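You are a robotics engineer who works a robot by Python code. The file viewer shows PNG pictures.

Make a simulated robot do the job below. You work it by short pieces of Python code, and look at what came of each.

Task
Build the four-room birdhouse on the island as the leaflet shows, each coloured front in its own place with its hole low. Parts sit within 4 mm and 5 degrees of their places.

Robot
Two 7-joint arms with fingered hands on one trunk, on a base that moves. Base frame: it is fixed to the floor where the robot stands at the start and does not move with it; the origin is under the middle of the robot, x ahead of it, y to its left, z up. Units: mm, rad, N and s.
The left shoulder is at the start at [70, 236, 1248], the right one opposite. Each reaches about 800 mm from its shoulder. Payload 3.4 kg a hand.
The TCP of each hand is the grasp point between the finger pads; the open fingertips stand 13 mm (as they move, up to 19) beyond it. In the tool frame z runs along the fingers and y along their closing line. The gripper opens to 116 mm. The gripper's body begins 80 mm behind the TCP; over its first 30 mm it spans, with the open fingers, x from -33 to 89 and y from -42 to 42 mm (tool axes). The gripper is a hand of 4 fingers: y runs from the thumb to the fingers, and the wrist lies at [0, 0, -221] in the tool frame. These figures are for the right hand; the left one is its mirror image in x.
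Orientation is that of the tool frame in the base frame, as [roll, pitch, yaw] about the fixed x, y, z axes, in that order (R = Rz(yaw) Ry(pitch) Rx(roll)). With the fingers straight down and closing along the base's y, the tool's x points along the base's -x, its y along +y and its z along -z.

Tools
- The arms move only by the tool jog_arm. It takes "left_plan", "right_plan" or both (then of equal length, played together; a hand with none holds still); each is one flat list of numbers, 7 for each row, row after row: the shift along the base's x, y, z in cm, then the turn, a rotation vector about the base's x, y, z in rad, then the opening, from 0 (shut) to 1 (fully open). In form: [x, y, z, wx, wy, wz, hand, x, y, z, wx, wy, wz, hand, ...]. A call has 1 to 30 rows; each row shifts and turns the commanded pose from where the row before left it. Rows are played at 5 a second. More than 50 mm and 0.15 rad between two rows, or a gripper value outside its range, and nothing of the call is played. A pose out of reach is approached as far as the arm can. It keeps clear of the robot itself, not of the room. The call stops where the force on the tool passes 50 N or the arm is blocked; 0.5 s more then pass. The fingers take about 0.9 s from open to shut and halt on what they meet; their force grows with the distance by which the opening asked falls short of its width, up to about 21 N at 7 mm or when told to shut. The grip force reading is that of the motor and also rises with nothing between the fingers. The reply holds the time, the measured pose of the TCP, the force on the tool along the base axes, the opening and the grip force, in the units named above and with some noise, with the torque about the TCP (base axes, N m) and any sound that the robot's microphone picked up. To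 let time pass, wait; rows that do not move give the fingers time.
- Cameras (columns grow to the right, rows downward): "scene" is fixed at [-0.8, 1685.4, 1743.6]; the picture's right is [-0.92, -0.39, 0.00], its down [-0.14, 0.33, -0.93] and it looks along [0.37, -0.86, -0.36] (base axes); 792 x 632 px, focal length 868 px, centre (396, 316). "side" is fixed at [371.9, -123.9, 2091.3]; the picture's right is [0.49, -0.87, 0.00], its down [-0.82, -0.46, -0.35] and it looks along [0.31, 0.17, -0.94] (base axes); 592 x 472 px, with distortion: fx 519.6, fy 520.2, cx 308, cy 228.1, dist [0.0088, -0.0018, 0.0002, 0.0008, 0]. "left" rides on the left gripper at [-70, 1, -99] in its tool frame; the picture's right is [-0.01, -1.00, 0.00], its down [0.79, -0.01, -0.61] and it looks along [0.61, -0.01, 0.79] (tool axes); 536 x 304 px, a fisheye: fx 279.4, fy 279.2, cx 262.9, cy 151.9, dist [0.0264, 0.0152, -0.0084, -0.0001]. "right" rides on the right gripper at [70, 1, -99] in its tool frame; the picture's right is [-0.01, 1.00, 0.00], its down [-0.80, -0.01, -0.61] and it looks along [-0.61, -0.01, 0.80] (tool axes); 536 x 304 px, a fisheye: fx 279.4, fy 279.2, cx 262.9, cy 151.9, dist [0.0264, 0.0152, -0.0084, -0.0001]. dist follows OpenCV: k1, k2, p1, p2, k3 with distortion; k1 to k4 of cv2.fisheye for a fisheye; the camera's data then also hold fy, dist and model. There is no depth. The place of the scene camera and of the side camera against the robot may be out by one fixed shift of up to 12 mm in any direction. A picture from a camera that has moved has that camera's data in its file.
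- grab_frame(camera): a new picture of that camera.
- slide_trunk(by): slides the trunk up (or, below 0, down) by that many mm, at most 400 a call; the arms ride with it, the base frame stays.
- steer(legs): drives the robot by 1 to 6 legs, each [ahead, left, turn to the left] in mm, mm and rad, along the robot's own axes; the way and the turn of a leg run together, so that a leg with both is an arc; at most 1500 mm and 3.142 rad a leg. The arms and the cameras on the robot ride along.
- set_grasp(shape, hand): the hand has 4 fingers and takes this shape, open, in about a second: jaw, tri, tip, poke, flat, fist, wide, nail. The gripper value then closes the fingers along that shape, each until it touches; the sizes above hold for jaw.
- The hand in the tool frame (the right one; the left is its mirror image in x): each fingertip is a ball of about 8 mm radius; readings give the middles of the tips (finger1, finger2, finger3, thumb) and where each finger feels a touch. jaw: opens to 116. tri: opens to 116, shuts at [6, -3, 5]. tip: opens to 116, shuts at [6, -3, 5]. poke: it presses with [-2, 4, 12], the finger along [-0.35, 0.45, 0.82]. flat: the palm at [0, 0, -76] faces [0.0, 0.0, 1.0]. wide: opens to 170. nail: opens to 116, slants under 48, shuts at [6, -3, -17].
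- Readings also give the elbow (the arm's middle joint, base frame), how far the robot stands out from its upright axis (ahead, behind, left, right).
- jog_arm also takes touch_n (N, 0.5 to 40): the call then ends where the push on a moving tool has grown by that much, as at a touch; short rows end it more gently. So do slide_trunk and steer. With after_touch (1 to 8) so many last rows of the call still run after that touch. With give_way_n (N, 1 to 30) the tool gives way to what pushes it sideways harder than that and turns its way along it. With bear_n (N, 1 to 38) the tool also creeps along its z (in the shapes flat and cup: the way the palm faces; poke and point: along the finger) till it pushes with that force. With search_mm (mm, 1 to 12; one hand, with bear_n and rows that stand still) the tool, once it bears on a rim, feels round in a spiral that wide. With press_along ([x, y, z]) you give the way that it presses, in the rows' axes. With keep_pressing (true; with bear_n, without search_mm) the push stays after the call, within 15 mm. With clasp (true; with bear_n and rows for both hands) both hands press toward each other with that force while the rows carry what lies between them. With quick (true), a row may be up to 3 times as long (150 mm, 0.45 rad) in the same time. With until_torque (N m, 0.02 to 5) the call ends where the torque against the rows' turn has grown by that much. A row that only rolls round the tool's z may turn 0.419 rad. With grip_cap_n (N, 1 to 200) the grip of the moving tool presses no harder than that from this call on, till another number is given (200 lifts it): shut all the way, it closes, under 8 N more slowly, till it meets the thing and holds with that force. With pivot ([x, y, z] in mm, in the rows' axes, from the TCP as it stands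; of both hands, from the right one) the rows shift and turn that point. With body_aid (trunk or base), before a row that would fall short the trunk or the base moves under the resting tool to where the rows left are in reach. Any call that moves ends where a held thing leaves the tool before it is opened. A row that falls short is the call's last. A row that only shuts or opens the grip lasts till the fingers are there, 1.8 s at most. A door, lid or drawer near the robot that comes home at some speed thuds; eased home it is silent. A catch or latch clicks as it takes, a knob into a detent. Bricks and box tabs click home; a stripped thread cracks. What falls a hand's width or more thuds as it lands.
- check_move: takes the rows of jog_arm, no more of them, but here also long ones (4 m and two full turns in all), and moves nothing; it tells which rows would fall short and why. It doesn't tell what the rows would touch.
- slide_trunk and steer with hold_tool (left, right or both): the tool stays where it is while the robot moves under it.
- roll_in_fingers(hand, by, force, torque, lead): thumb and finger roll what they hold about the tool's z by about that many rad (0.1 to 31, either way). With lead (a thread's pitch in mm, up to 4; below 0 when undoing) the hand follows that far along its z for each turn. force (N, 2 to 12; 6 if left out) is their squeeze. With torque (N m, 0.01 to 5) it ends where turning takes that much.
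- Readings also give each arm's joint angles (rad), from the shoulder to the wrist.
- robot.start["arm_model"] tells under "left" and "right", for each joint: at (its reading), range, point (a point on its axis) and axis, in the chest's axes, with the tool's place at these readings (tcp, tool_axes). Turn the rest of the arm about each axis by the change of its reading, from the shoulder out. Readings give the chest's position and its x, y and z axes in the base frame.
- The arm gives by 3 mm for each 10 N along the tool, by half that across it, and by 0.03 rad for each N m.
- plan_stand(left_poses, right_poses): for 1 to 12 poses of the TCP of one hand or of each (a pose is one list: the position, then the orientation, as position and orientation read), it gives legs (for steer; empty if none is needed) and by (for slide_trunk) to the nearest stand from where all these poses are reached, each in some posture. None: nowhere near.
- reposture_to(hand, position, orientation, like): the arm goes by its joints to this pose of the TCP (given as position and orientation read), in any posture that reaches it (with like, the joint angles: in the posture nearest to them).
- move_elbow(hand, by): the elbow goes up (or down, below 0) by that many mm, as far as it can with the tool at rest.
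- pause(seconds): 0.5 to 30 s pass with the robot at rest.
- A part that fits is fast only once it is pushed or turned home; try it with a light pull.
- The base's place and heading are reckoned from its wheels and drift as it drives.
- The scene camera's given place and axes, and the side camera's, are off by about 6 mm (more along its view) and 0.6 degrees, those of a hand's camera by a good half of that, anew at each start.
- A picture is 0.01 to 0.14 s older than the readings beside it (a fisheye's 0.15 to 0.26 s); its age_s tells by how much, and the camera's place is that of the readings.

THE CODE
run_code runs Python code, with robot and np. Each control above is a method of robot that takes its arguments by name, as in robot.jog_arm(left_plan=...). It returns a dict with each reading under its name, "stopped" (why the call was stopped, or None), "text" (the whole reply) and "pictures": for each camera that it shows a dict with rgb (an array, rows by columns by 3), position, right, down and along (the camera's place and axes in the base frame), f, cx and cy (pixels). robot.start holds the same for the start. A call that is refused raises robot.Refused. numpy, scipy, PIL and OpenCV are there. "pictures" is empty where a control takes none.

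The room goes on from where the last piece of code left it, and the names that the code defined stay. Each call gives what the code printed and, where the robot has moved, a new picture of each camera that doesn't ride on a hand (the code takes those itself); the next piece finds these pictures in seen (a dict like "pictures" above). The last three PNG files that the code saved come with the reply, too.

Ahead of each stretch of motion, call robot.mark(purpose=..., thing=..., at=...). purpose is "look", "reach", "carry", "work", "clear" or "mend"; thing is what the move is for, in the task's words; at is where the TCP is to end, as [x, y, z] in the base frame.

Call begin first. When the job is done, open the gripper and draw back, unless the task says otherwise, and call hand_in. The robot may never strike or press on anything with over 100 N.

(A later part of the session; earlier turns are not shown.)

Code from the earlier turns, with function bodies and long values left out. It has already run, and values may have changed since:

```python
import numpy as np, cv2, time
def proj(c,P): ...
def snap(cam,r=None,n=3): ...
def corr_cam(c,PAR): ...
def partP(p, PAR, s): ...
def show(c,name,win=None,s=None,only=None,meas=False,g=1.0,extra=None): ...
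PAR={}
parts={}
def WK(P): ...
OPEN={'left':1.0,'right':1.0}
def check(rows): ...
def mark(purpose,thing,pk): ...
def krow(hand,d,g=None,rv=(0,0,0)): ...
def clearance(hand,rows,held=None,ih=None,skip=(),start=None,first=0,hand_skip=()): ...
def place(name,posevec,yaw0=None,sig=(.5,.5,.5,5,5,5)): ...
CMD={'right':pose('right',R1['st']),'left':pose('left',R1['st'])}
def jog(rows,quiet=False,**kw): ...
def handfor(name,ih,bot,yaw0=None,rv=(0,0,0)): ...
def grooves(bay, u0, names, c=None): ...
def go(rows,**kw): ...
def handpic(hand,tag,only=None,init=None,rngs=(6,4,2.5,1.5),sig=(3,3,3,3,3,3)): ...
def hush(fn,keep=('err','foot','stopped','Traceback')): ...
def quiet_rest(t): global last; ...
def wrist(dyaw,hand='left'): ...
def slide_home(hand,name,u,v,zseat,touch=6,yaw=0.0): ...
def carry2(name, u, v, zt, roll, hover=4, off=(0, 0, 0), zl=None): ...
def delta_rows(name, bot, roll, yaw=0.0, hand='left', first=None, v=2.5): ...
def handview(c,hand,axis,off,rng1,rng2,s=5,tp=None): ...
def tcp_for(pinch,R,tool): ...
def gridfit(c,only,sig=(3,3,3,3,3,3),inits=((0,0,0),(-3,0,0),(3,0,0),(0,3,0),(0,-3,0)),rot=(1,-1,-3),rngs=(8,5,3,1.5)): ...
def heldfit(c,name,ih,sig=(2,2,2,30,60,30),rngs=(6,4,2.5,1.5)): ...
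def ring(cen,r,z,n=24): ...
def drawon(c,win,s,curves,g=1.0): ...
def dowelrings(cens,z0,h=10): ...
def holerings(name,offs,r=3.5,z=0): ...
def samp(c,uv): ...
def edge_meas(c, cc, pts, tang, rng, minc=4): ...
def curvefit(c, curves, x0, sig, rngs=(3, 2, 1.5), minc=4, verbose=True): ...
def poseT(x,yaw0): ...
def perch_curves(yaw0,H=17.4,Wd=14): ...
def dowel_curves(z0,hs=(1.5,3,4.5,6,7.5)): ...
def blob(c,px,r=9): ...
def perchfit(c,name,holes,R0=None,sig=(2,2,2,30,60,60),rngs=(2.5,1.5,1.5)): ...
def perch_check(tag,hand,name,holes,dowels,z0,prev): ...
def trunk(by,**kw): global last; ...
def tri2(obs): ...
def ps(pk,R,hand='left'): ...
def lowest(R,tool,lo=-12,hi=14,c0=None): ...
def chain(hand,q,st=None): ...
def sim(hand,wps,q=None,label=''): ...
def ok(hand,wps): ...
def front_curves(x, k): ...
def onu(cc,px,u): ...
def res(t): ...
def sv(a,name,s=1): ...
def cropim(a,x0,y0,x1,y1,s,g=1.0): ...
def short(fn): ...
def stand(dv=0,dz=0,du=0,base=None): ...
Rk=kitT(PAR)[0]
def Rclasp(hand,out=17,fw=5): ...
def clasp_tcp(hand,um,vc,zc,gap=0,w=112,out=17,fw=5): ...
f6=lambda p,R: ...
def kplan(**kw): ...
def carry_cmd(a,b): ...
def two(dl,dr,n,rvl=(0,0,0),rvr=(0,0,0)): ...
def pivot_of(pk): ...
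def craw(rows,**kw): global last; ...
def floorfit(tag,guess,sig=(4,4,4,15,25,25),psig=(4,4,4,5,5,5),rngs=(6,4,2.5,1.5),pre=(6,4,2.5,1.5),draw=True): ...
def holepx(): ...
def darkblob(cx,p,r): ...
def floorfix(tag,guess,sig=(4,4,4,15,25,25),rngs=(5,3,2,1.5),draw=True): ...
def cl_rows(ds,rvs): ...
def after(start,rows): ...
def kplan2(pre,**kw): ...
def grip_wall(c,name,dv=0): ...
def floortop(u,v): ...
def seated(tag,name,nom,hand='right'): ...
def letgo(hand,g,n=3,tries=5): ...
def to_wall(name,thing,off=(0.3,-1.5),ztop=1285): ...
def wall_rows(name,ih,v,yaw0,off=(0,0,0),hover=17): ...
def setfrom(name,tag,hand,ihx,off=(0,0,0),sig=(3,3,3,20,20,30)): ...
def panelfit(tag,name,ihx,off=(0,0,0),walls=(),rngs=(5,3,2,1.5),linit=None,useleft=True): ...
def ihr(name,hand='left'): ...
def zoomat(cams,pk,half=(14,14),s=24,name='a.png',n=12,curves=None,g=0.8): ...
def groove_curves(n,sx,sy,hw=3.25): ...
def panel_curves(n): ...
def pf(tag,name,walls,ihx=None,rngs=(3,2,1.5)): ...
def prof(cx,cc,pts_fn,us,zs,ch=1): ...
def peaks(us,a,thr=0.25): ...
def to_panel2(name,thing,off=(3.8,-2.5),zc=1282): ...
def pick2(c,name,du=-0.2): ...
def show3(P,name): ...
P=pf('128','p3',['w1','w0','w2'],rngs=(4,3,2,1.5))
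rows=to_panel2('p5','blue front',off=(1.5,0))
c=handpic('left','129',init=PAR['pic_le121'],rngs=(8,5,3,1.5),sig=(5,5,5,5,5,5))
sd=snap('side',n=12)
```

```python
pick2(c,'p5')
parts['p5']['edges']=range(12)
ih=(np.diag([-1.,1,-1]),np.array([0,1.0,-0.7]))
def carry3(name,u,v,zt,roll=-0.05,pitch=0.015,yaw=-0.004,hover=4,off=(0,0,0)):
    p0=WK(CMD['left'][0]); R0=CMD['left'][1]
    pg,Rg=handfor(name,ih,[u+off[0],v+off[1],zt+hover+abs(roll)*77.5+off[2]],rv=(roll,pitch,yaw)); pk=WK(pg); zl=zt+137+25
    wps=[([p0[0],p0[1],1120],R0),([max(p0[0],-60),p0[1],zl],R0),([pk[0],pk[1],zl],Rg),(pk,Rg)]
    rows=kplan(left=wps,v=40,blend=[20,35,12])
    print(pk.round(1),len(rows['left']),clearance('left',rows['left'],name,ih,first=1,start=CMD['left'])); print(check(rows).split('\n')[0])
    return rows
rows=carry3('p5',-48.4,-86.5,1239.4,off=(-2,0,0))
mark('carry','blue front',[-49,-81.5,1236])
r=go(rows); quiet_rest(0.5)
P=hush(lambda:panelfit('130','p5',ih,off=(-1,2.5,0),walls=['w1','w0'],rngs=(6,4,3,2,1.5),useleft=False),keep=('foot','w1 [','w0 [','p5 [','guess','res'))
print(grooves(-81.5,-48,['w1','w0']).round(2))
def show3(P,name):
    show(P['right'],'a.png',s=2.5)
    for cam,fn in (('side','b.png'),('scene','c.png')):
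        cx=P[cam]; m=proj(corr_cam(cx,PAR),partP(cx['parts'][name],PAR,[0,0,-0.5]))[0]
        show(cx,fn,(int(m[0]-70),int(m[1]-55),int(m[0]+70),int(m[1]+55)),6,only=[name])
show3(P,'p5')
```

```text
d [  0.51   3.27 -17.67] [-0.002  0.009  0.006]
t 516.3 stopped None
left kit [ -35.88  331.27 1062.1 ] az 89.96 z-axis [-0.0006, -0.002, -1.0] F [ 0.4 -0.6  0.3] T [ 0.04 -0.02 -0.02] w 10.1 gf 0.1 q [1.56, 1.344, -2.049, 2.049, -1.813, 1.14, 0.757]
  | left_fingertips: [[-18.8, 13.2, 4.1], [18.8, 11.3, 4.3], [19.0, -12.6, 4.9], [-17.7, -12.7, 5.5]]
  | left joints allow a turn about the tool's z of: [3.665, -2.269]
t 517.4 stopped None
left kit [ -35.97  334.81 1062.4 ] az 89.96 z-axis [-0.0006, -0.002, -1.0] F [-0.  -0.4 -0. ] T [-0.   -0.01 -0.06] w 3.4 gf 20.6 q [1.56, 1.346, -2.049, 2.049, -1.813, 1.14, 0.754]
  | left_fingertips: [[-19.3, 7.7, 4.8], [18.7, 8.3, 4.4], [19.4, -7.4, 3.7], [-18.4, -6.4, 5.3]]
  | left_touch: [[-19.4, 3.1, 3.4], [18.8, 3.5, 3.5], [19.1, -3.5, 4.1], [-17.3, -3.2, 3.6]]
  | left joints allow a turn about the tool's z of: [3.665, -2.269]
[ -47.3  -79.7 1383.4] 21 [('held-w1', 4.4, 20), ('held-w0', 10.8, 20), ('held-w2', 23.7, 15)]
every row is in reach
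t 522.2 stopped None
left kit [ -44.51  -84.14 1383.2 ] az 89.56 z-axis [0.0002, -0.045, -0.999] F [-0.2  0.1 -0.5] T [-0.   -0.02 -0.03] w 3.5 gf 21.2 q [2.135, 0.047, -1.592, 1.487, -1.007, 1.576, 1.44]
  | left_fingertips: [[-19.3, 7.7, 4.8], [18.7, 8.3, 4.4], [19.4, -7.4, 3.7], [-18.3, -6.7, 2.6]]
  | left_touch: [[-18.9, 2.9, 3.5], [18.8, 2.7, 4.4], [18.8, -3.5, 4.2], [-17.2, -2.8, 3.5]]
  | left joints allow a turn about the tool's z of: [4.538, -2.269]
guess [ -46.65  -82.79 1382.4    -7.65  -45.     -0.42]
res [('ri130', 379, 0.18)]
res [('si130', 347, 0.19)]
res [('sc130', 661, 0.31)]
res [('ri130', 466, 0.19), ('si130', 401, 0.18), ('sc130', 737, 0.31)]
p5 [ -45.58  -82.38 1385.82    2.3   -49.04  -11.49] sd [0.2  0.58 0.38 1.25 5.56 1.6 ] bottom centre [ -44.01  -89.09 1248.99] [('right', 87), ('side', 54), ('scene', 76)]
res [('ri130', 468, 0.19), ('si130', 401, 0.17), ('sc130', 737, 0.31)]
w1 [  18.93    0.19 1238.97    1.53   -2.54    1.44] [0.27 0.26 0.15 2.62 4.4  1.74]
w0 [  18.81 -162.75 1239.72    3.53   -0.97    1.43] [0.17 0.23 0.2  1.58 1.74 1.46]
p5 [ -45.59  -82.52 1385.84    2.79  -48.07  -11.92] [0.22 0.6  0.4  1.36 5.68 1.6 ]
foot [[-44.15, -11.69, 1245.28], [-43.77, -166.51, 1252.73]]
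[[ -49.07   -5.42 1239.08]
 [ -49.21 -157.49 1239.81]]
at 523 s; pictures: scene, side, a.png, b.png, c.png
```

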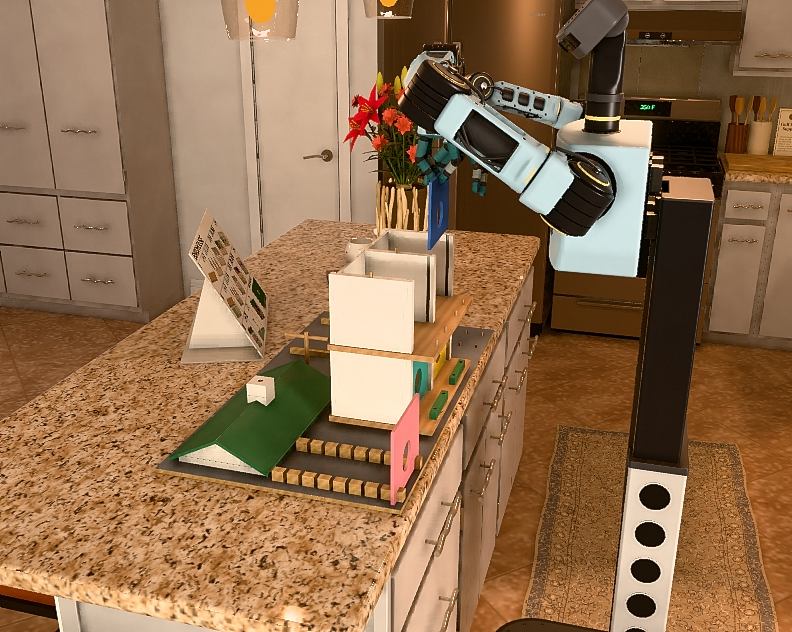

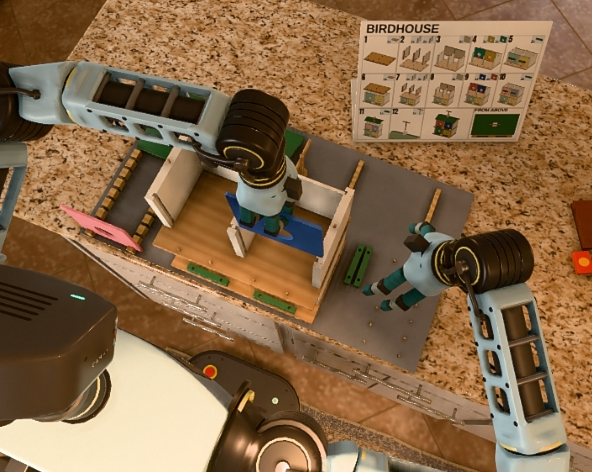

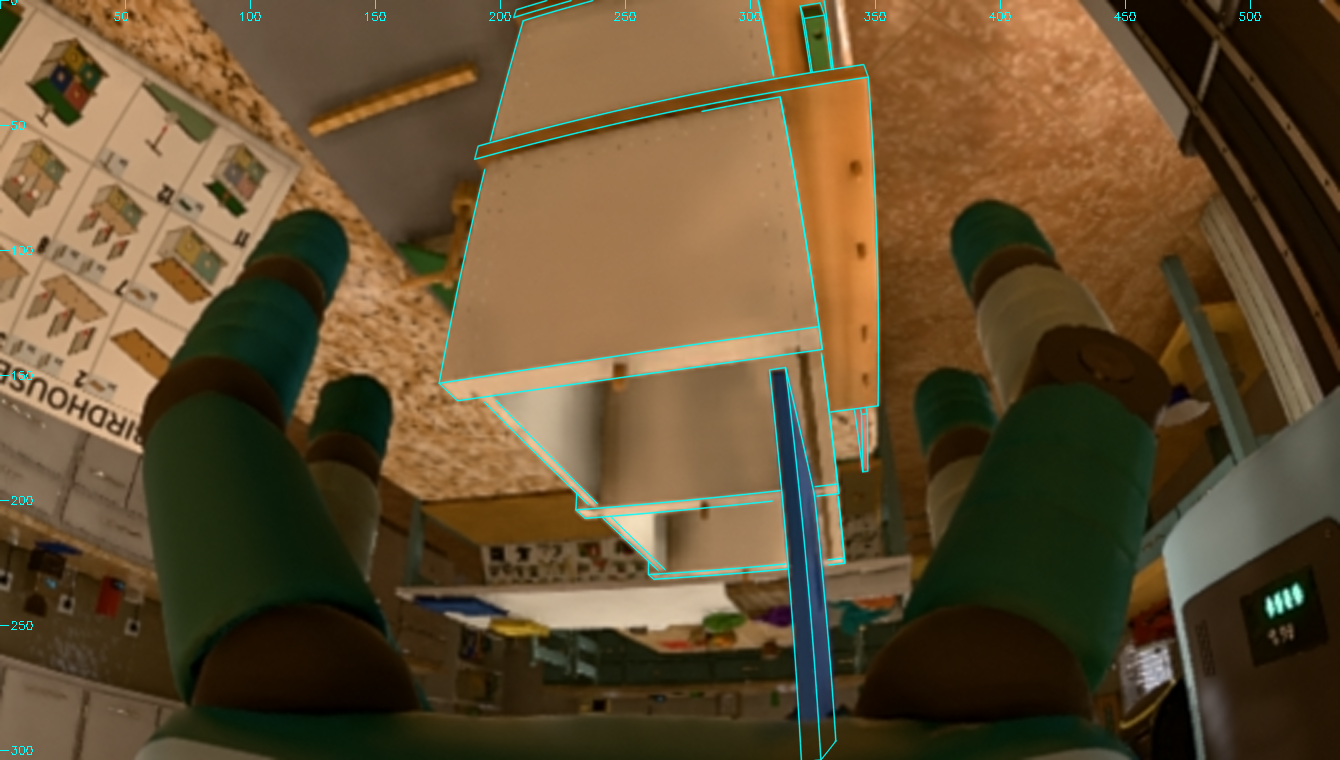

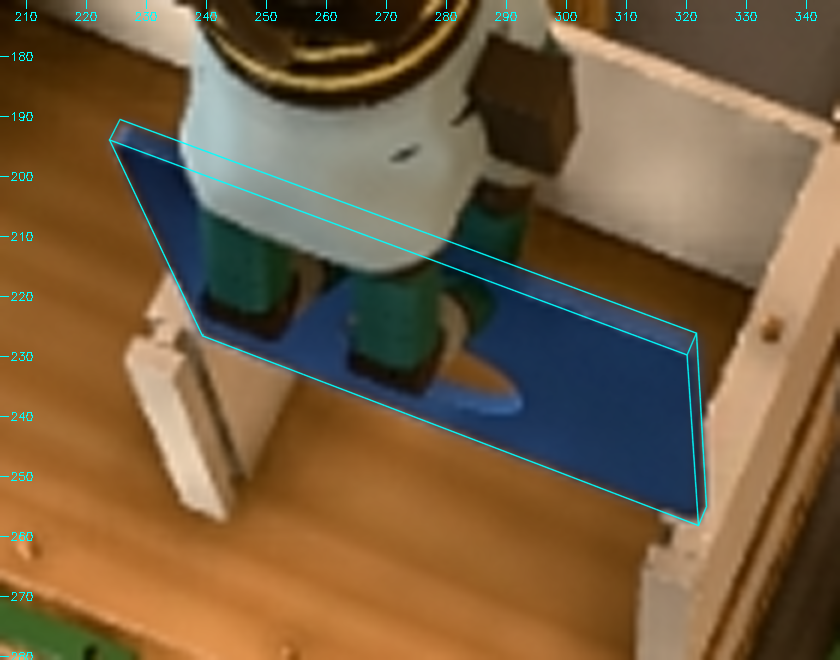

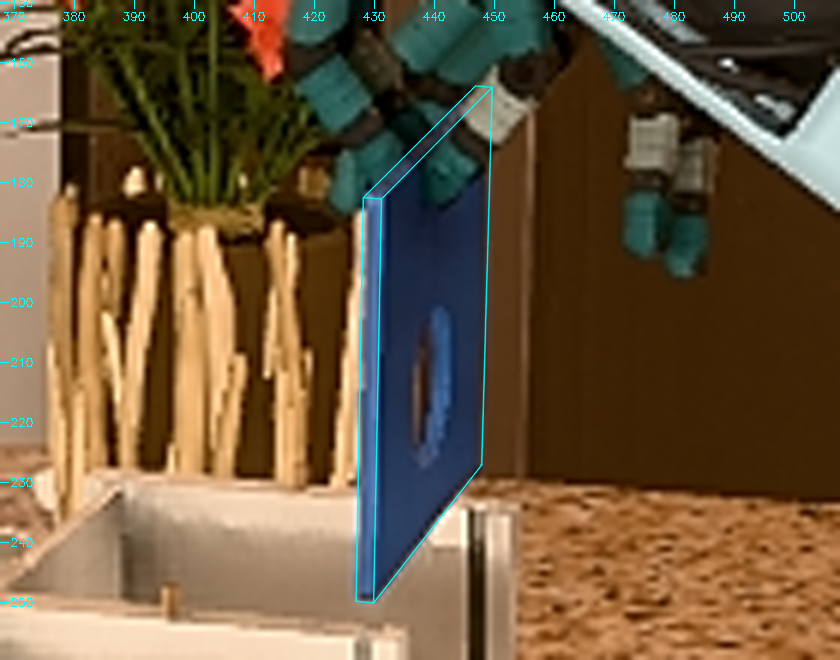

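```python
ih1=ihr('p5')
rows=delta_rows('p5',[-48.4,-86.9,1238.5],-0.05,yaw=0.0,first=3.5,v=1.8)
print((rows[:,:3]@Rk*10).round(2).tolist(),(rows[:,3:6]@Rk).sum(0).round(4))
r=jog({'left':rows},touch_n=2.5); quiet_rest(0.5)
P=pf('131','p5',['w1','w0'])
```

```text
[[-0.95, 0.82, -1.17], [-0.95, 0.82, -1.17], [-0.95, 0.82, -1.17], [0.0, 0.0, -1.75], [0.0, 0.0, -1.75], [0.0, 0.0, -1.75], [0.0, 0.0, -1.75]] [-0.002  0.012 -0.003]
t 525.3 stopped None
left kit [ -50.2   -81.16 1373.  ] az 89.62 z-axis [-0.0179, -0.0489, -0.9986] F [ 0.3  0.5 -0.3] T [ 0.01 -0.    0.01] w 3.5 gf 20.8 q [2.115, 0.066, -1.599, 1.524, -1.007, 1.557, 1.449]
  | left_fingertips: [[-19.3, 7.7, 4.8], [18.7, 8.3, 4.4], [19.4, -7.4, 3.7], [-18.3, -6.7, 2.6]]
  | left_touch: [[-19.2, 3.2, 4.3], [19.3, 3.0, 4.6], [18.6, -2.9, 4.0], [-17.9, -3.4, 3.5]]
  | left joints allow a turn about the tool's z of: [4.538, -2.269]
p5 [ -49.5   -79.   1375.73   -1.2   -50.42   11.75] sd [0.19 0.59 0.37 1.23 5.7  1.59] bottom centre [ -51.1   -85.9  1238.92] [('right', 87), ('side', 54), ('scene', 76)]
w1 [  19.2     0.29 1239.02    1.77   -0.34    1.63] [0.24 0.29 0.15 2.58 4.33 1.74]
w0 [  19.02 -162.68 1239.7     3.98   -0.88    1.73] [0.17 0.23 0.21 1.57 1.73 1.45]
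p5 [ -49.38  -79.21 1375.65   -0.26  -48.13   11.64] [0.21 0.61 0.39 1.32 5.83 1.6 ]
foot [[-50.97, -8.39, 1235.09], [-50.97, -163.21, 1242.55]]
at 526 s; pictures: scene, side
```

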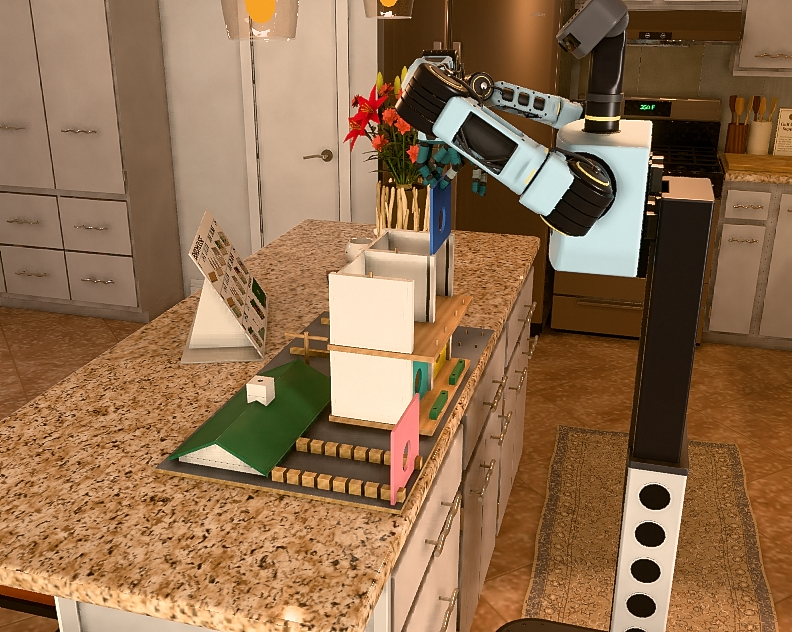

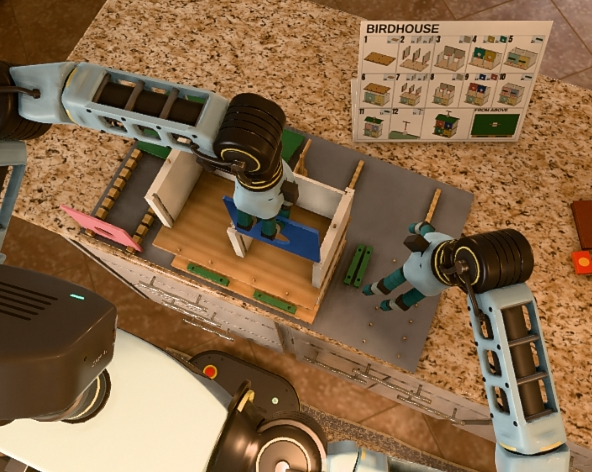

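```python
ih1=ihr('p5')
mark('work','blue front',[-48,-79,1373])
rows=np.array([krow('left',[0.3,1.1,0])]*2+[krow('left',[0.3,0.05,0])]*8)
r=jog({'left':rows},touch_n=3); quiet_rest(0.5)
P=pf('132','p5',['w1','w0','w2'])
```

```text
t 528.1 stopped None
left kit [ -45.6   -78.88 1371.9 ] az 89.62 z-axis [-0.0179, -0.0489, -0.9986] F [-0.4 -0.7  0.1] T [ 0.02 -0.03  0.04] w 3.2 gf 21.1 q [2.112, 0.077, -1.602, 1.525, -1.011, 1.559, 1.442]
  | left_fingertips: [[-19.3, 7.7, 4.8], [18.7, 8.3, 4.4], [19.4, -7.4, 3.7], [-18.3, -6.8, 3.6]]
  | left_touch: [[-18.2, 3.2, 3.9], [18.8, 2.3, 3.2], [18.9, -3.0, 3.7], [-17.3, -2.9, 3.8]]
  | left joints allow a turn about the tool's z of: [4.538, -2.269]
p5 [ -46.1   -75.92 1374.27   -0.47  -50.02   16.08] sd [0.19 0.51 0.35 1.27 5.17 1.55] bottom centre [ -48.3   -82.77 1237.46] [('right', 93), ('side', 56), ('scene', 74)]
w1 [  19.36    0.69 1239.04    0.36    1.26    1.86] [0.24 0.29 0.15 2.59 4.34 1.75]
w0 [  18.94 -162.63 1239.63    3.81   -0.66    1.38] [0.17 0.23 0.21 1.56 1.72 1.44]
w2 [  19.37  163.28 1238.83    2.82    0.36    3.19] [0.16 0.26 0.16 2.45 2.38 1.42]
p5 [ -46.15  -75.75 1374.31   -0.72  -50.28   16.16] [0.21 0.55 0.37 1.39 5.29 1.56]
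foot [[-48.34, -5.24, 1233.61], [-48.39, -160.04, 1241.4]]
at 529 s; pictures: scene, side
```

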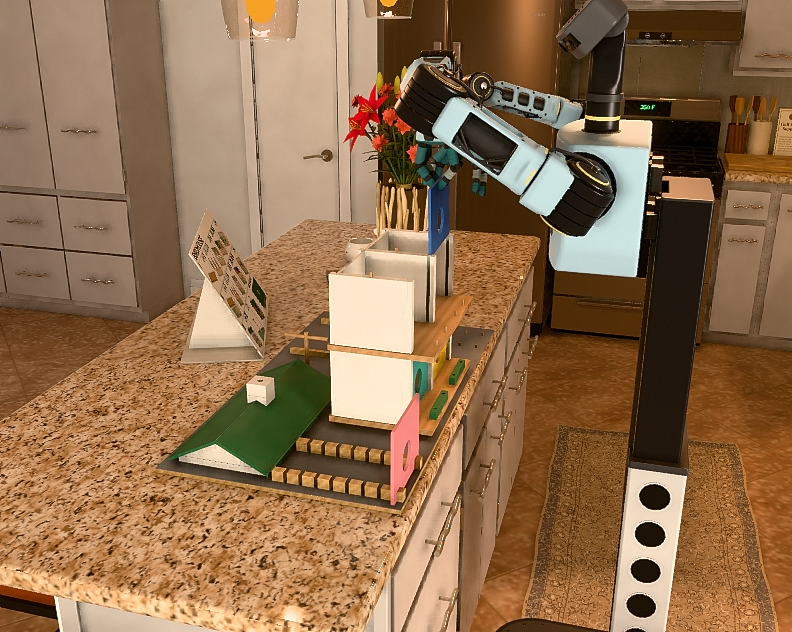

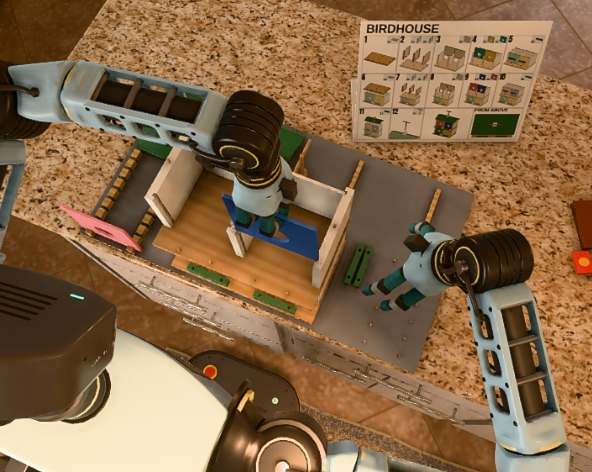

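```python
ih1=ihr('p5')
mark('carry','blue front',[-49,-81.5,1236])
rows=np.array([krow('left',[-0.7,1.3,-0.2])]*2)
r=jog({'left':rows},touch_n=3); quiet_rest(0.5)
P=pf('133','p5',['w1','w0','w2'])
```

```text
t 529.4 stopped None
left kit [ -46.7   -75.33 1370.9 ] az 89.62 z-axis [-0.0179, -0.0489, -0.9986] F [ 0.3  0.3 -0.2] T [-0.05  0.04  0.01] w 3.2 gf 21.2 q [2.112, 0.087, -1.602, 1.541, -1.011, 1.557, 1.445]
  | left_fingertips: [[-19.3, 7.7, 4.8], [18.7, 8.3, 4.4], [19.4, -7.4, 3.7], [-18.3, -6.8, 3.6]]
  | left_touch: [[-18.9, 3.1, 4.3], [19.3, 3.1, 4.3], [19.2, -2.3, 3.8], [-18.6, -3.8, 4.2]]
  | left joints allow a turn about the tool's z of: [4.538, -2.269]
p5 [ -46.99  -73.06 1373.73    0.85  -53.78   13.  ] sd [0.19 0.57 0.36 1.29 5.45 1.61] bottom centre [ -48.77  -80.42 1236.94] [('right', 89), ('side', 54), ('scene', 77)]
w1 [  19.36    0.79 1238.98   -0.28    0.52    2.78] [0.2  0.29 0.15 2.58 4.08 1.51]
w0 [  19.03 -162.58 1239.57    3.67   -1.29    1.58] [0.17 0.23 0.21 1.64 2.58 1.44]
w2 [  19.39  163.32 1238.82    2.46    0.12    3.19] [0.16 0.26 0.16 2.51 2.38 1.41]
p5 [ -46.93  -73.08 1373.62    1.24  -52.99   13.04] [0.22 0.61 0.38 1.39 5.58 1.62]
foot [[-48.84, -2.95, 1232.72], [-48.59, -157.73, 1240.93]]
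at 530 s; pictures: scene, side
```

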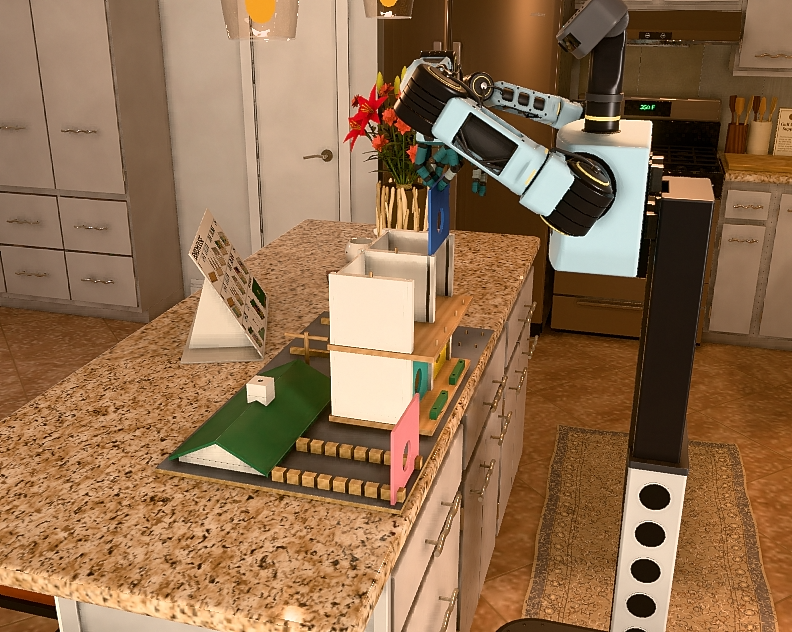

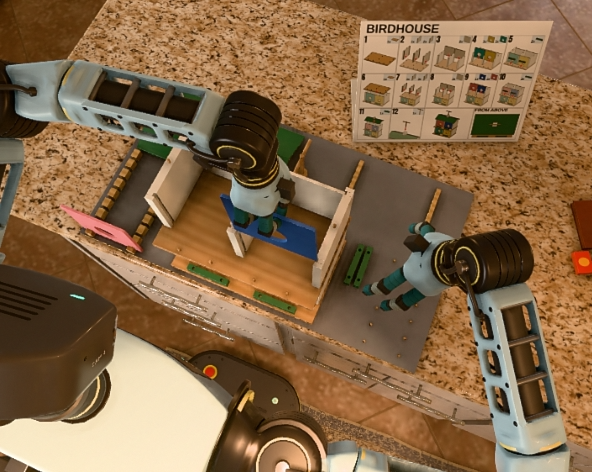

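```python
ih1=ihr('p5')
rows=np.array([krow('left',[-0.3,0.2,-0.8],rv=[0,0,-0.002])]+[krow('left',[0,0,-1.3])]*5)
r=jog({'left':rows},touch_n=2.5); quiet_rest(0.5)
P=pf('134','p5',['w1','w0','w2'])
```

```text
t 531.7 stopped stopped in row 6 (left hand): the force on the tool changed by as much as was asked; the commanded pose now lies on the row's line, as far along as the tool got
left kit [ -47.36  -74.95 1367.8 ] az 89.68 z-axis [-0.0179, -0.0509, -0.9985] F [-1.2 -0.5  0.7] T [-0.07 -0.02  0.  ] w 3.2 gf 20.9 q [2.108, 0.091, -1.604, 1.552, -1.014, 1.548, 1.449]
  | left_fingertips: [[-19.3, 7.7, 4.8], [18.7, 8.3, 4.4], [19.2, -7.6, 3.2], [-18.3, -6.8, 3.6]]
  | left_touch: [[-18.4, 2.3, 4.6], [18.5, 3.0, 4.0], [18.9, -3.7, 4.6], [-18.7, -2.9, 4.5]]
  | left joints allow a turn about the tool's z of: [4.538, -2.269]
  | stopped in row 6 (left hand): the force on the tool changed by as much as was asked; the commanded pose now lies on the row's line, as far along as the tool got
p5 [ -48.06  -73.02 1371.53    2.45  -68.44   12.77] sd [0.19 0.56 0.36 1.27 5.45 1.58] bottom centre [ -49.81  -82.38 1234.87] [('right', 88), ('side', 53), ('scene', 76)]
w1 [  19.44    0.58 1238.88   -1.58    0.45    3.49] [0.18 0.29 0.15 2.58 4.02 1.47]
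w0 [  18.98 -164.41 1239.59    4.84    8.7     2.68] [0.17 0.23 0.21 1.65 2.6  1.54]
w2 [  19.38  163.31 1238.81    2.25    0.09    3.06] [0.17 0.26 0.16 2.54 2.39 1.42]
p5 [ -48.    -73.67 1371.29    2.38  -66.78   12.66] [0.22 0.59 0.38 1.37 5.56 1.58]
foot [[-49.95, -5.49, 1229.44], [-49.52, -160.14, 1239.78]]
at 532 s; pictures: scene, side
```

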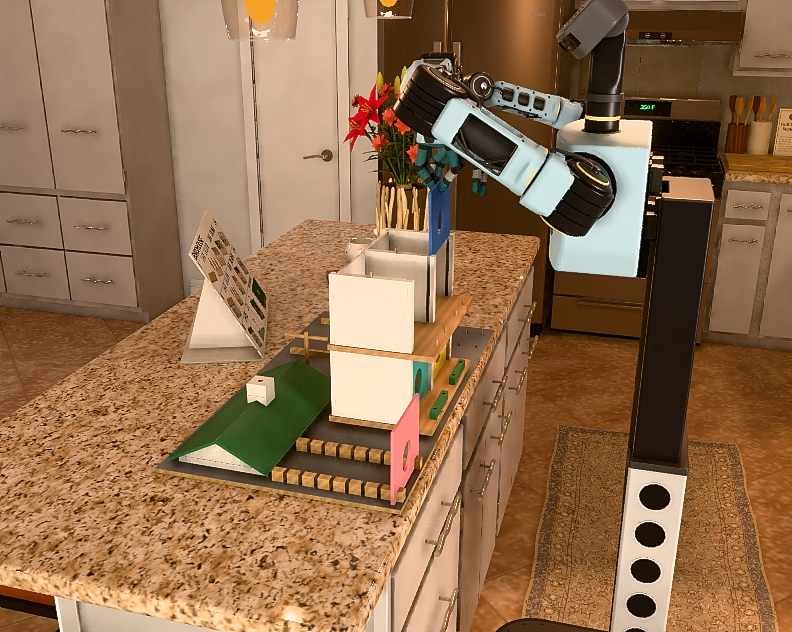

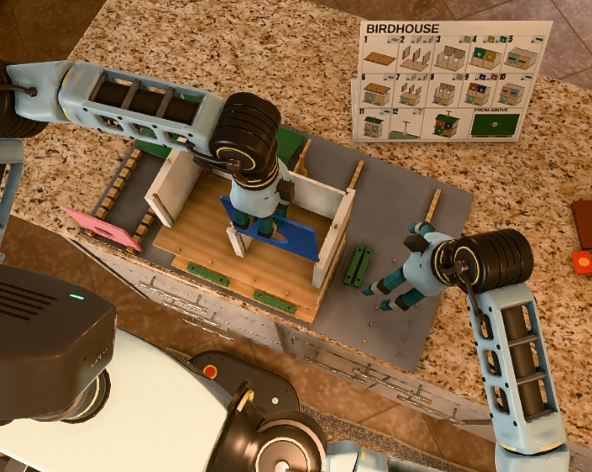

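```python
ih1=ihr('p5')
mark('work','blue front',[-46,-75,1366])
rows=np.array([krow('left',[0.3,0.05,-0.1],rv=[0,0,0.0008])]*8)
r=jog({'left':rows},touch_n=3); quiet_rest(0.5)
P=pf('135','p5',['w1','w0','w2'])
```

```text
t 534.0 stopped None
left kit [ -45.56  -73.34 1369.  ] az 89.68 z-axis [-0.0209, -0.0528, -0.9984] F [-0.8 -0.1  0.1] T [-0.1   0.02  0.  ] w 3.2 gf 21.0 q [2.105, 0.091, -1.606, 1.545, -1.016, 1.55, 1.44]
  | left_fingertips: [[-19.3, 7.7, 4.8], [18.7, 8.3, 4.4], [19.2, -7.6, 3.2], [-18.3, -6.8, 3.6]]
  | left_touch: [[-18.9, 2.9, 3.7], [18.7, 2.9, 3.3], [19.2, -2.9, 2.3], [-18.1, -3.2, 4.0]]
  | left joints allow a turn about the tool's z of: [4.538, -2.269]
p5 [ -45.17  -72.19 1370.66   -4.34  -75.22   29.98] sd [0.19 0.55 0.36 1.28 5.38 1.6 ] bottom centre [ -49.27  -82.48 1234.11] [('right', 93), ('side', 53), ('scene', 74)]
w1 [  19.37    0.58 1238.86   -2.05   -1.1     3.52] [0.2  0.29 0.15 2.58 4.1  1.55]
w0 [  18.8  -164.2  1239.78    4.98    7.29    2.74] [0.19 0.24 0.21 1.65 2.57 1.35]
w2 [  19.42  163.25 1238.77    2.24    0.13    3.09] [0.17 0.26 0.16 2.52 2.37 1.43]
p5 [ -45.25  -72.01 1370.76   -5.02  -76.27   29.63] [0.23 0.6  0.39 1.42 5.63 1.61]
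foot [[-49.0, -5.18, 1228.3], [-49.6, -159.72, 1240.13]]
at 535 s; pictures: scene, side
```

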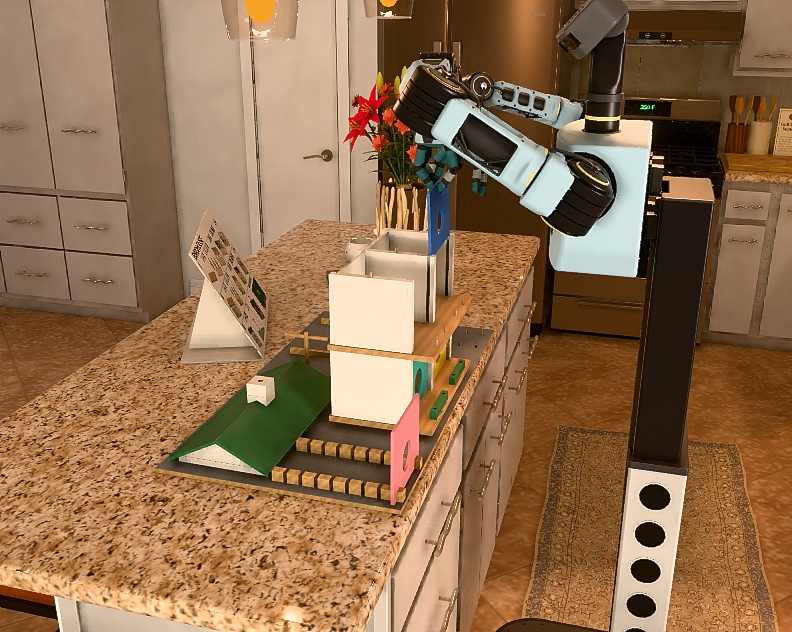

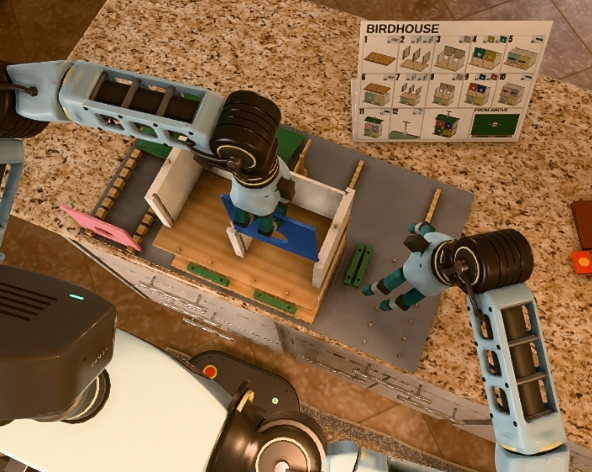

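```python
ih1=ihr('p5')
rows=np.array([krow('left',[-0.4,0,1.4],rv=[0.003,0,0])]*2)
r=jog({'left':rows}); quiet_rest(0.5)
P=pf('136','p5',['w1','w0','w2'],rngs=(4,3,2,1.5))
zoomat(('right','side'),[-49,-158,1240],half=(14,14),s=24,curves=groove_curves('w0',1,-1)+panel_curves('p5'))
```

```text
t 535.2 stopped None
left kit [ -45.29  -74.48 1369.6 ] az 89.56 z-axis [-0.02, -0.0498, -0.9986] F [-0.8  0.6 -0.7] T [-0.03  0.04  0.  ] w 2.9 gf 20.7 q [2.107, 0.089, -1.606, 1.541, -1.014, 1.553, 1.44]
  | left_fingertips: [[-19.3, 7.7, 4.8], [18.7, 8.3, 4.4], [18.8, -7.2, 3.9], [-18.3, -6.8, 3.6]]
  | left_touch: [[-19.2, 3.2, 4.0], [19.1, 2.5, 4.4], [18.9, -2.9, 4.3], [-18.4, -2.9, 3.9]]
  | left joints allow a turn about the tool's z of: [4.538, -2.269]
p5 [ -45.26  -72.98 1372.36   -1.3   -55.7    24.83] sd [0.19 0.55 0.36 1.29 5.2  1.57] bottom centre [ -48.66  -80.61 1235.62] [('right', 92), ('side', 54), ('scene', 74)]
w1 [  19.53    1.25 1238.94   -2.5    -3.32    2.88] [0.24 0.3  0.15 2.62 4.35 1.74]
w0 [  18.89 -162.88 1239.87    4.46    0.05    3.25] [0.2  0.23 0.21 1.57 1.71 1.39]
w2 [  19.42  163.29 1238.76    2.21    0.17    3.24] [0.17 0.26 0.16 2.51 2.36 1.42]
p5 [ -45.31  -72.27 1372.45   -1.79  -57.91   24.42] [0.23 0.61 0.4  1.44 5.47 1.58]
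foot [[-48.57, -2.83, 1231.23], [-48.73, -157.57, 1240.21]]
at 536 s; pictures: scene, side, a.png
```

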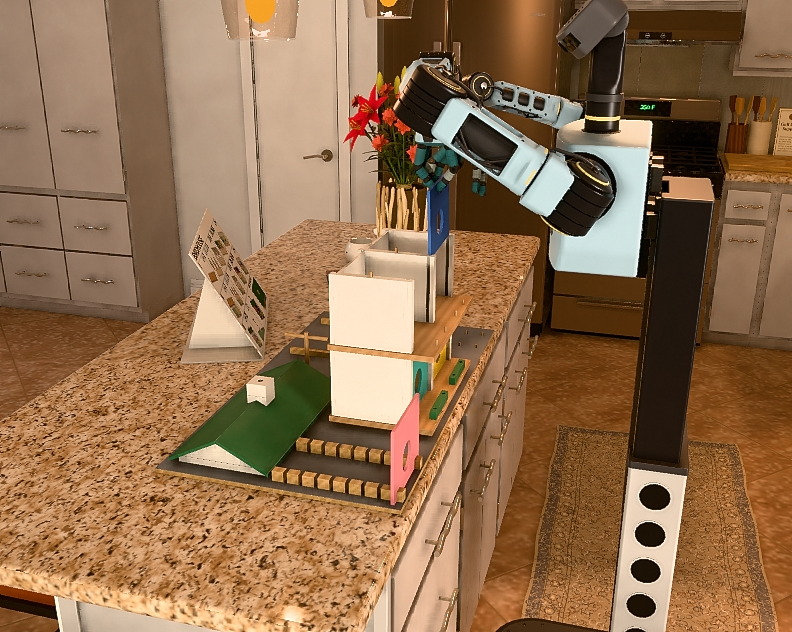

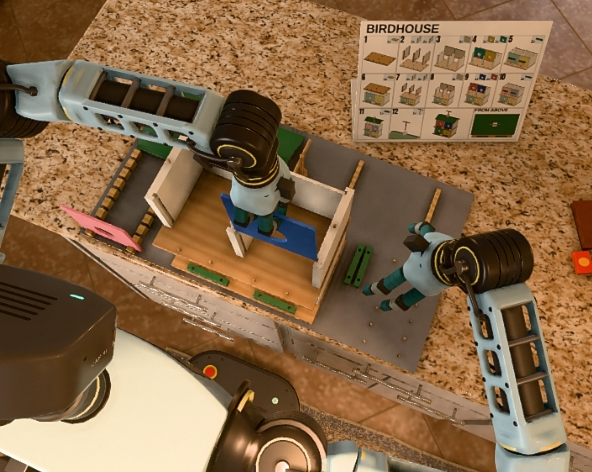

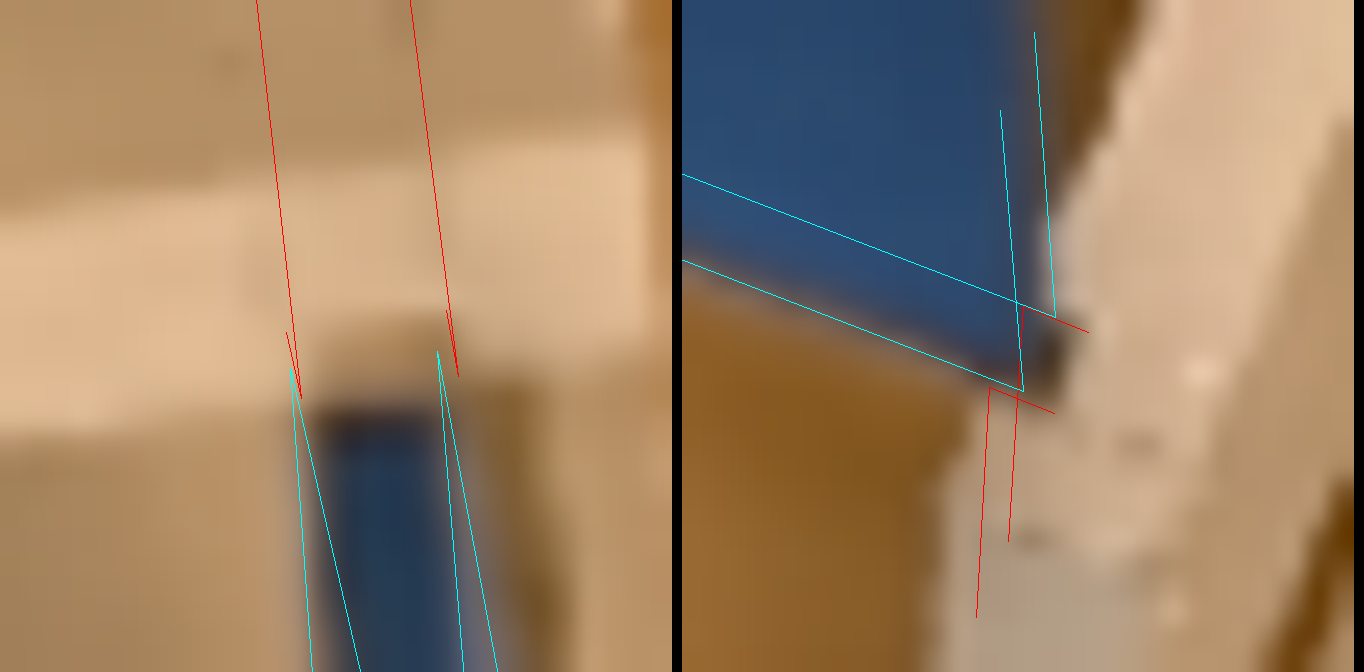

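```python
ih1=ihr('p5')
mark('carry','blue front',[-49,-81.5,1236])
rows=np.array([krow('left',[0,0,-1.3])]*6)
r=jog({'left':rows},touch_n=2.5); quiet_rest(0.5)
P=pf('137','p5',['w1','w0','w2'],rngs=(4,3,2,1.5))
```

```text
t 537.4 stopped None
left kit [ -46.86  -75.   1363.4 ] az 89.56 z-axis [-0.018, -0.0488, -0.9986] F [ 0.4  0.1 -0.7] T [-0.05  0.03  0.01] w 2.9 gf 20.9 q [2.098, 0.093, -1.614, 1.559, -1.025, 1.538, 1.449]
  | left_fingertips: [[-19.3, 7.7, 4.8], [18.7, 8.3, 4.4], [18.8, -7.2, 3.9], [-18.3, -6.8, 3.6]]
  | left_touch: [[-19.1, 2.9, 4.0], [19.2, 2.9, 4.2], [18.4, -3.5, 3.7], [-18.8, -2.8, 3.6]]
  | left joints allow a turn about the tool's z of: [4.538, -2.269]
p5 [ -46.17  -72.66 1364.38   -1.09  -56.69   20.84] sd [0.19 0.56 0.37 1.26 5.54 1.64] bottom centre [ -49.03  -80.42 1227.63] [('right', 89), ('side', 53), ('scene', 70)]
w1 [  19.35    1.29 1238.98   -2.43   -5.36    3.16] [0.2  0.29 0.15 2.59 4.12 1.5 ]
w0 [  18.9  -162.77 1239.81    4.16   -0.83    2.61] [0.17 0.23 0.2  1.57 1.67 1.21]
w2 [  19.42  163.23 1238.79    2.21    0.52    3.34] [0.16 0.26 0.16 2.51 2.37 1.41]
p5 [ -46.2   -72.61 1364.44   -0.6   -57.1    20.27] [0.21 0.59 0.38 1.36 5.61 1.63]
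foot [[-48.97, -3.05, 1223.27], [-48.97, -157.8, 1232.11]]
at 538 s; pictures: scene, side
```

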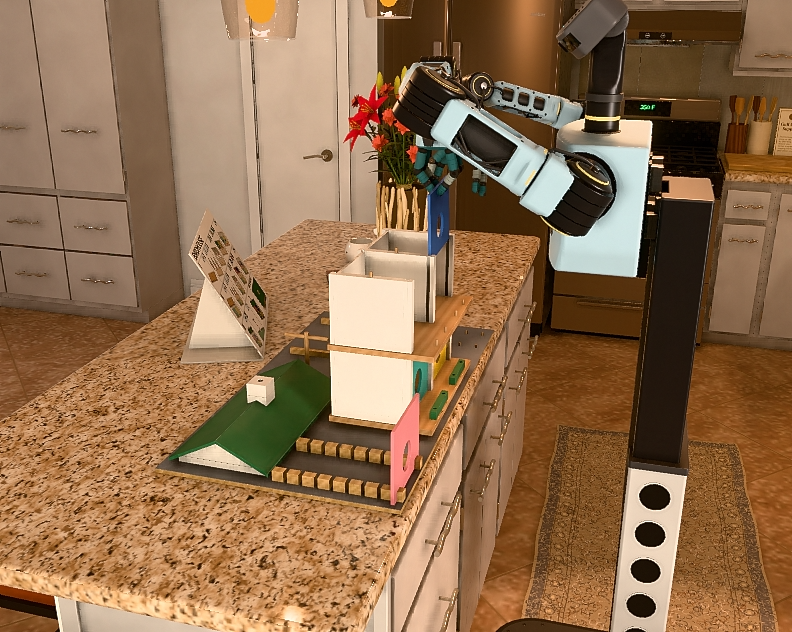

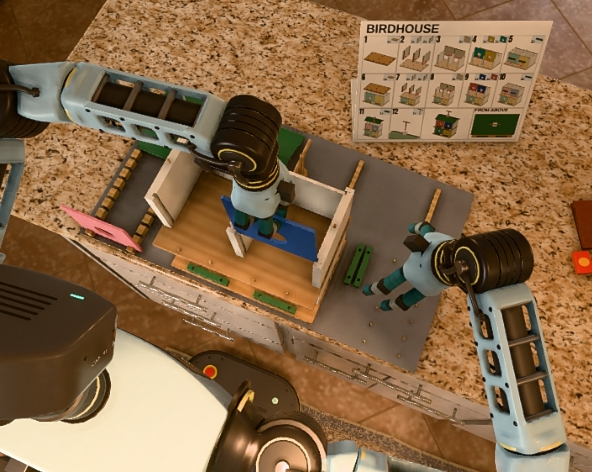

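```python
ih1=ihr('p5')
h=slide_home('left','p5',-49.0,-81.2,1099.7,touch=5,yaw=0.0)
quiet_rest(0.5)
P=pf('138','p5',['w1','w0','w2'],rngs=(4,3,2,1.5))
show(P['right'],'a.png',s=2.5)
```

```text
t 544.5 stopped stopped in row 17 (left hand): the force on the tool changed by as much as was asked; the commanded pose now lies on the row's line, as far along as the tool got
left kit [ -47.12  -83.23 1234.3 ] az 89.68 z-axis [0.0017, 0.015, -0.9999] F [ 0.1 -0.3  0.2] T [-0.06 -0.01  0.01] w 3.0 gf 21.2 q [1.946, -0.002, -1.812, 1.641, -1.206, 1.332, 1.541]
  | left_fingertips: [[-19.1, 8.3, 2.6], [18.7, 8.3, 4.4], [18.8, -7.2, 3.9], [-18.3, -6.8, 3.6]]
  | left_touch: [[-19.0, 2.8, 3.0], [19.1, 3.7, 3.6], [18.8, -3.2, 4.6], [-18.0, -2.9, 3.5]]
  | left joints allow a turn about the tool's z of: [4.538, -1.745]
  | stopped in row 17 (left hand): the force on the tool changed by as much as was asked; the commanded pose now lies on the row's line, as far along as the tool got
foot above seat -1.22
p5 [ -49.21  -80.57 1237.55    0.13    7.87   28.26] sd [ 0.24  3.    0.72  3.94 12.2   3.35] bottom centre [ -53.09  -79.49 1100.6 ] [('right', 25), ('side', 27), ('scene', 4)]
w1 [  19.34    0.68 1238.88   -2.25   -2.78    3.28] [0.21 0.29 0.15 2.6  4.12 1.51]
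w0 [  18.84 -162.72 1239.89    4.2    -1.42    1.81] [0.18 0.23 0.21 1.57 1.67 1.4 ]
w2 [  19.45  163.14 1238.75    1.88    0.42    3.48] [0.16 0.43 0.18 2.64 3.63 1.41]
p5 [ -49.45  -80.58 1238.33    0.8    -2.99   12.06] [ 0.26  3.    0.68  4.06 11.78  2.56]
foot [[-51.16, -3.49, 1101.11], [-51.04, -158.49, 1101.57]]
at 545 s; pictures: scene, side, a.png
```

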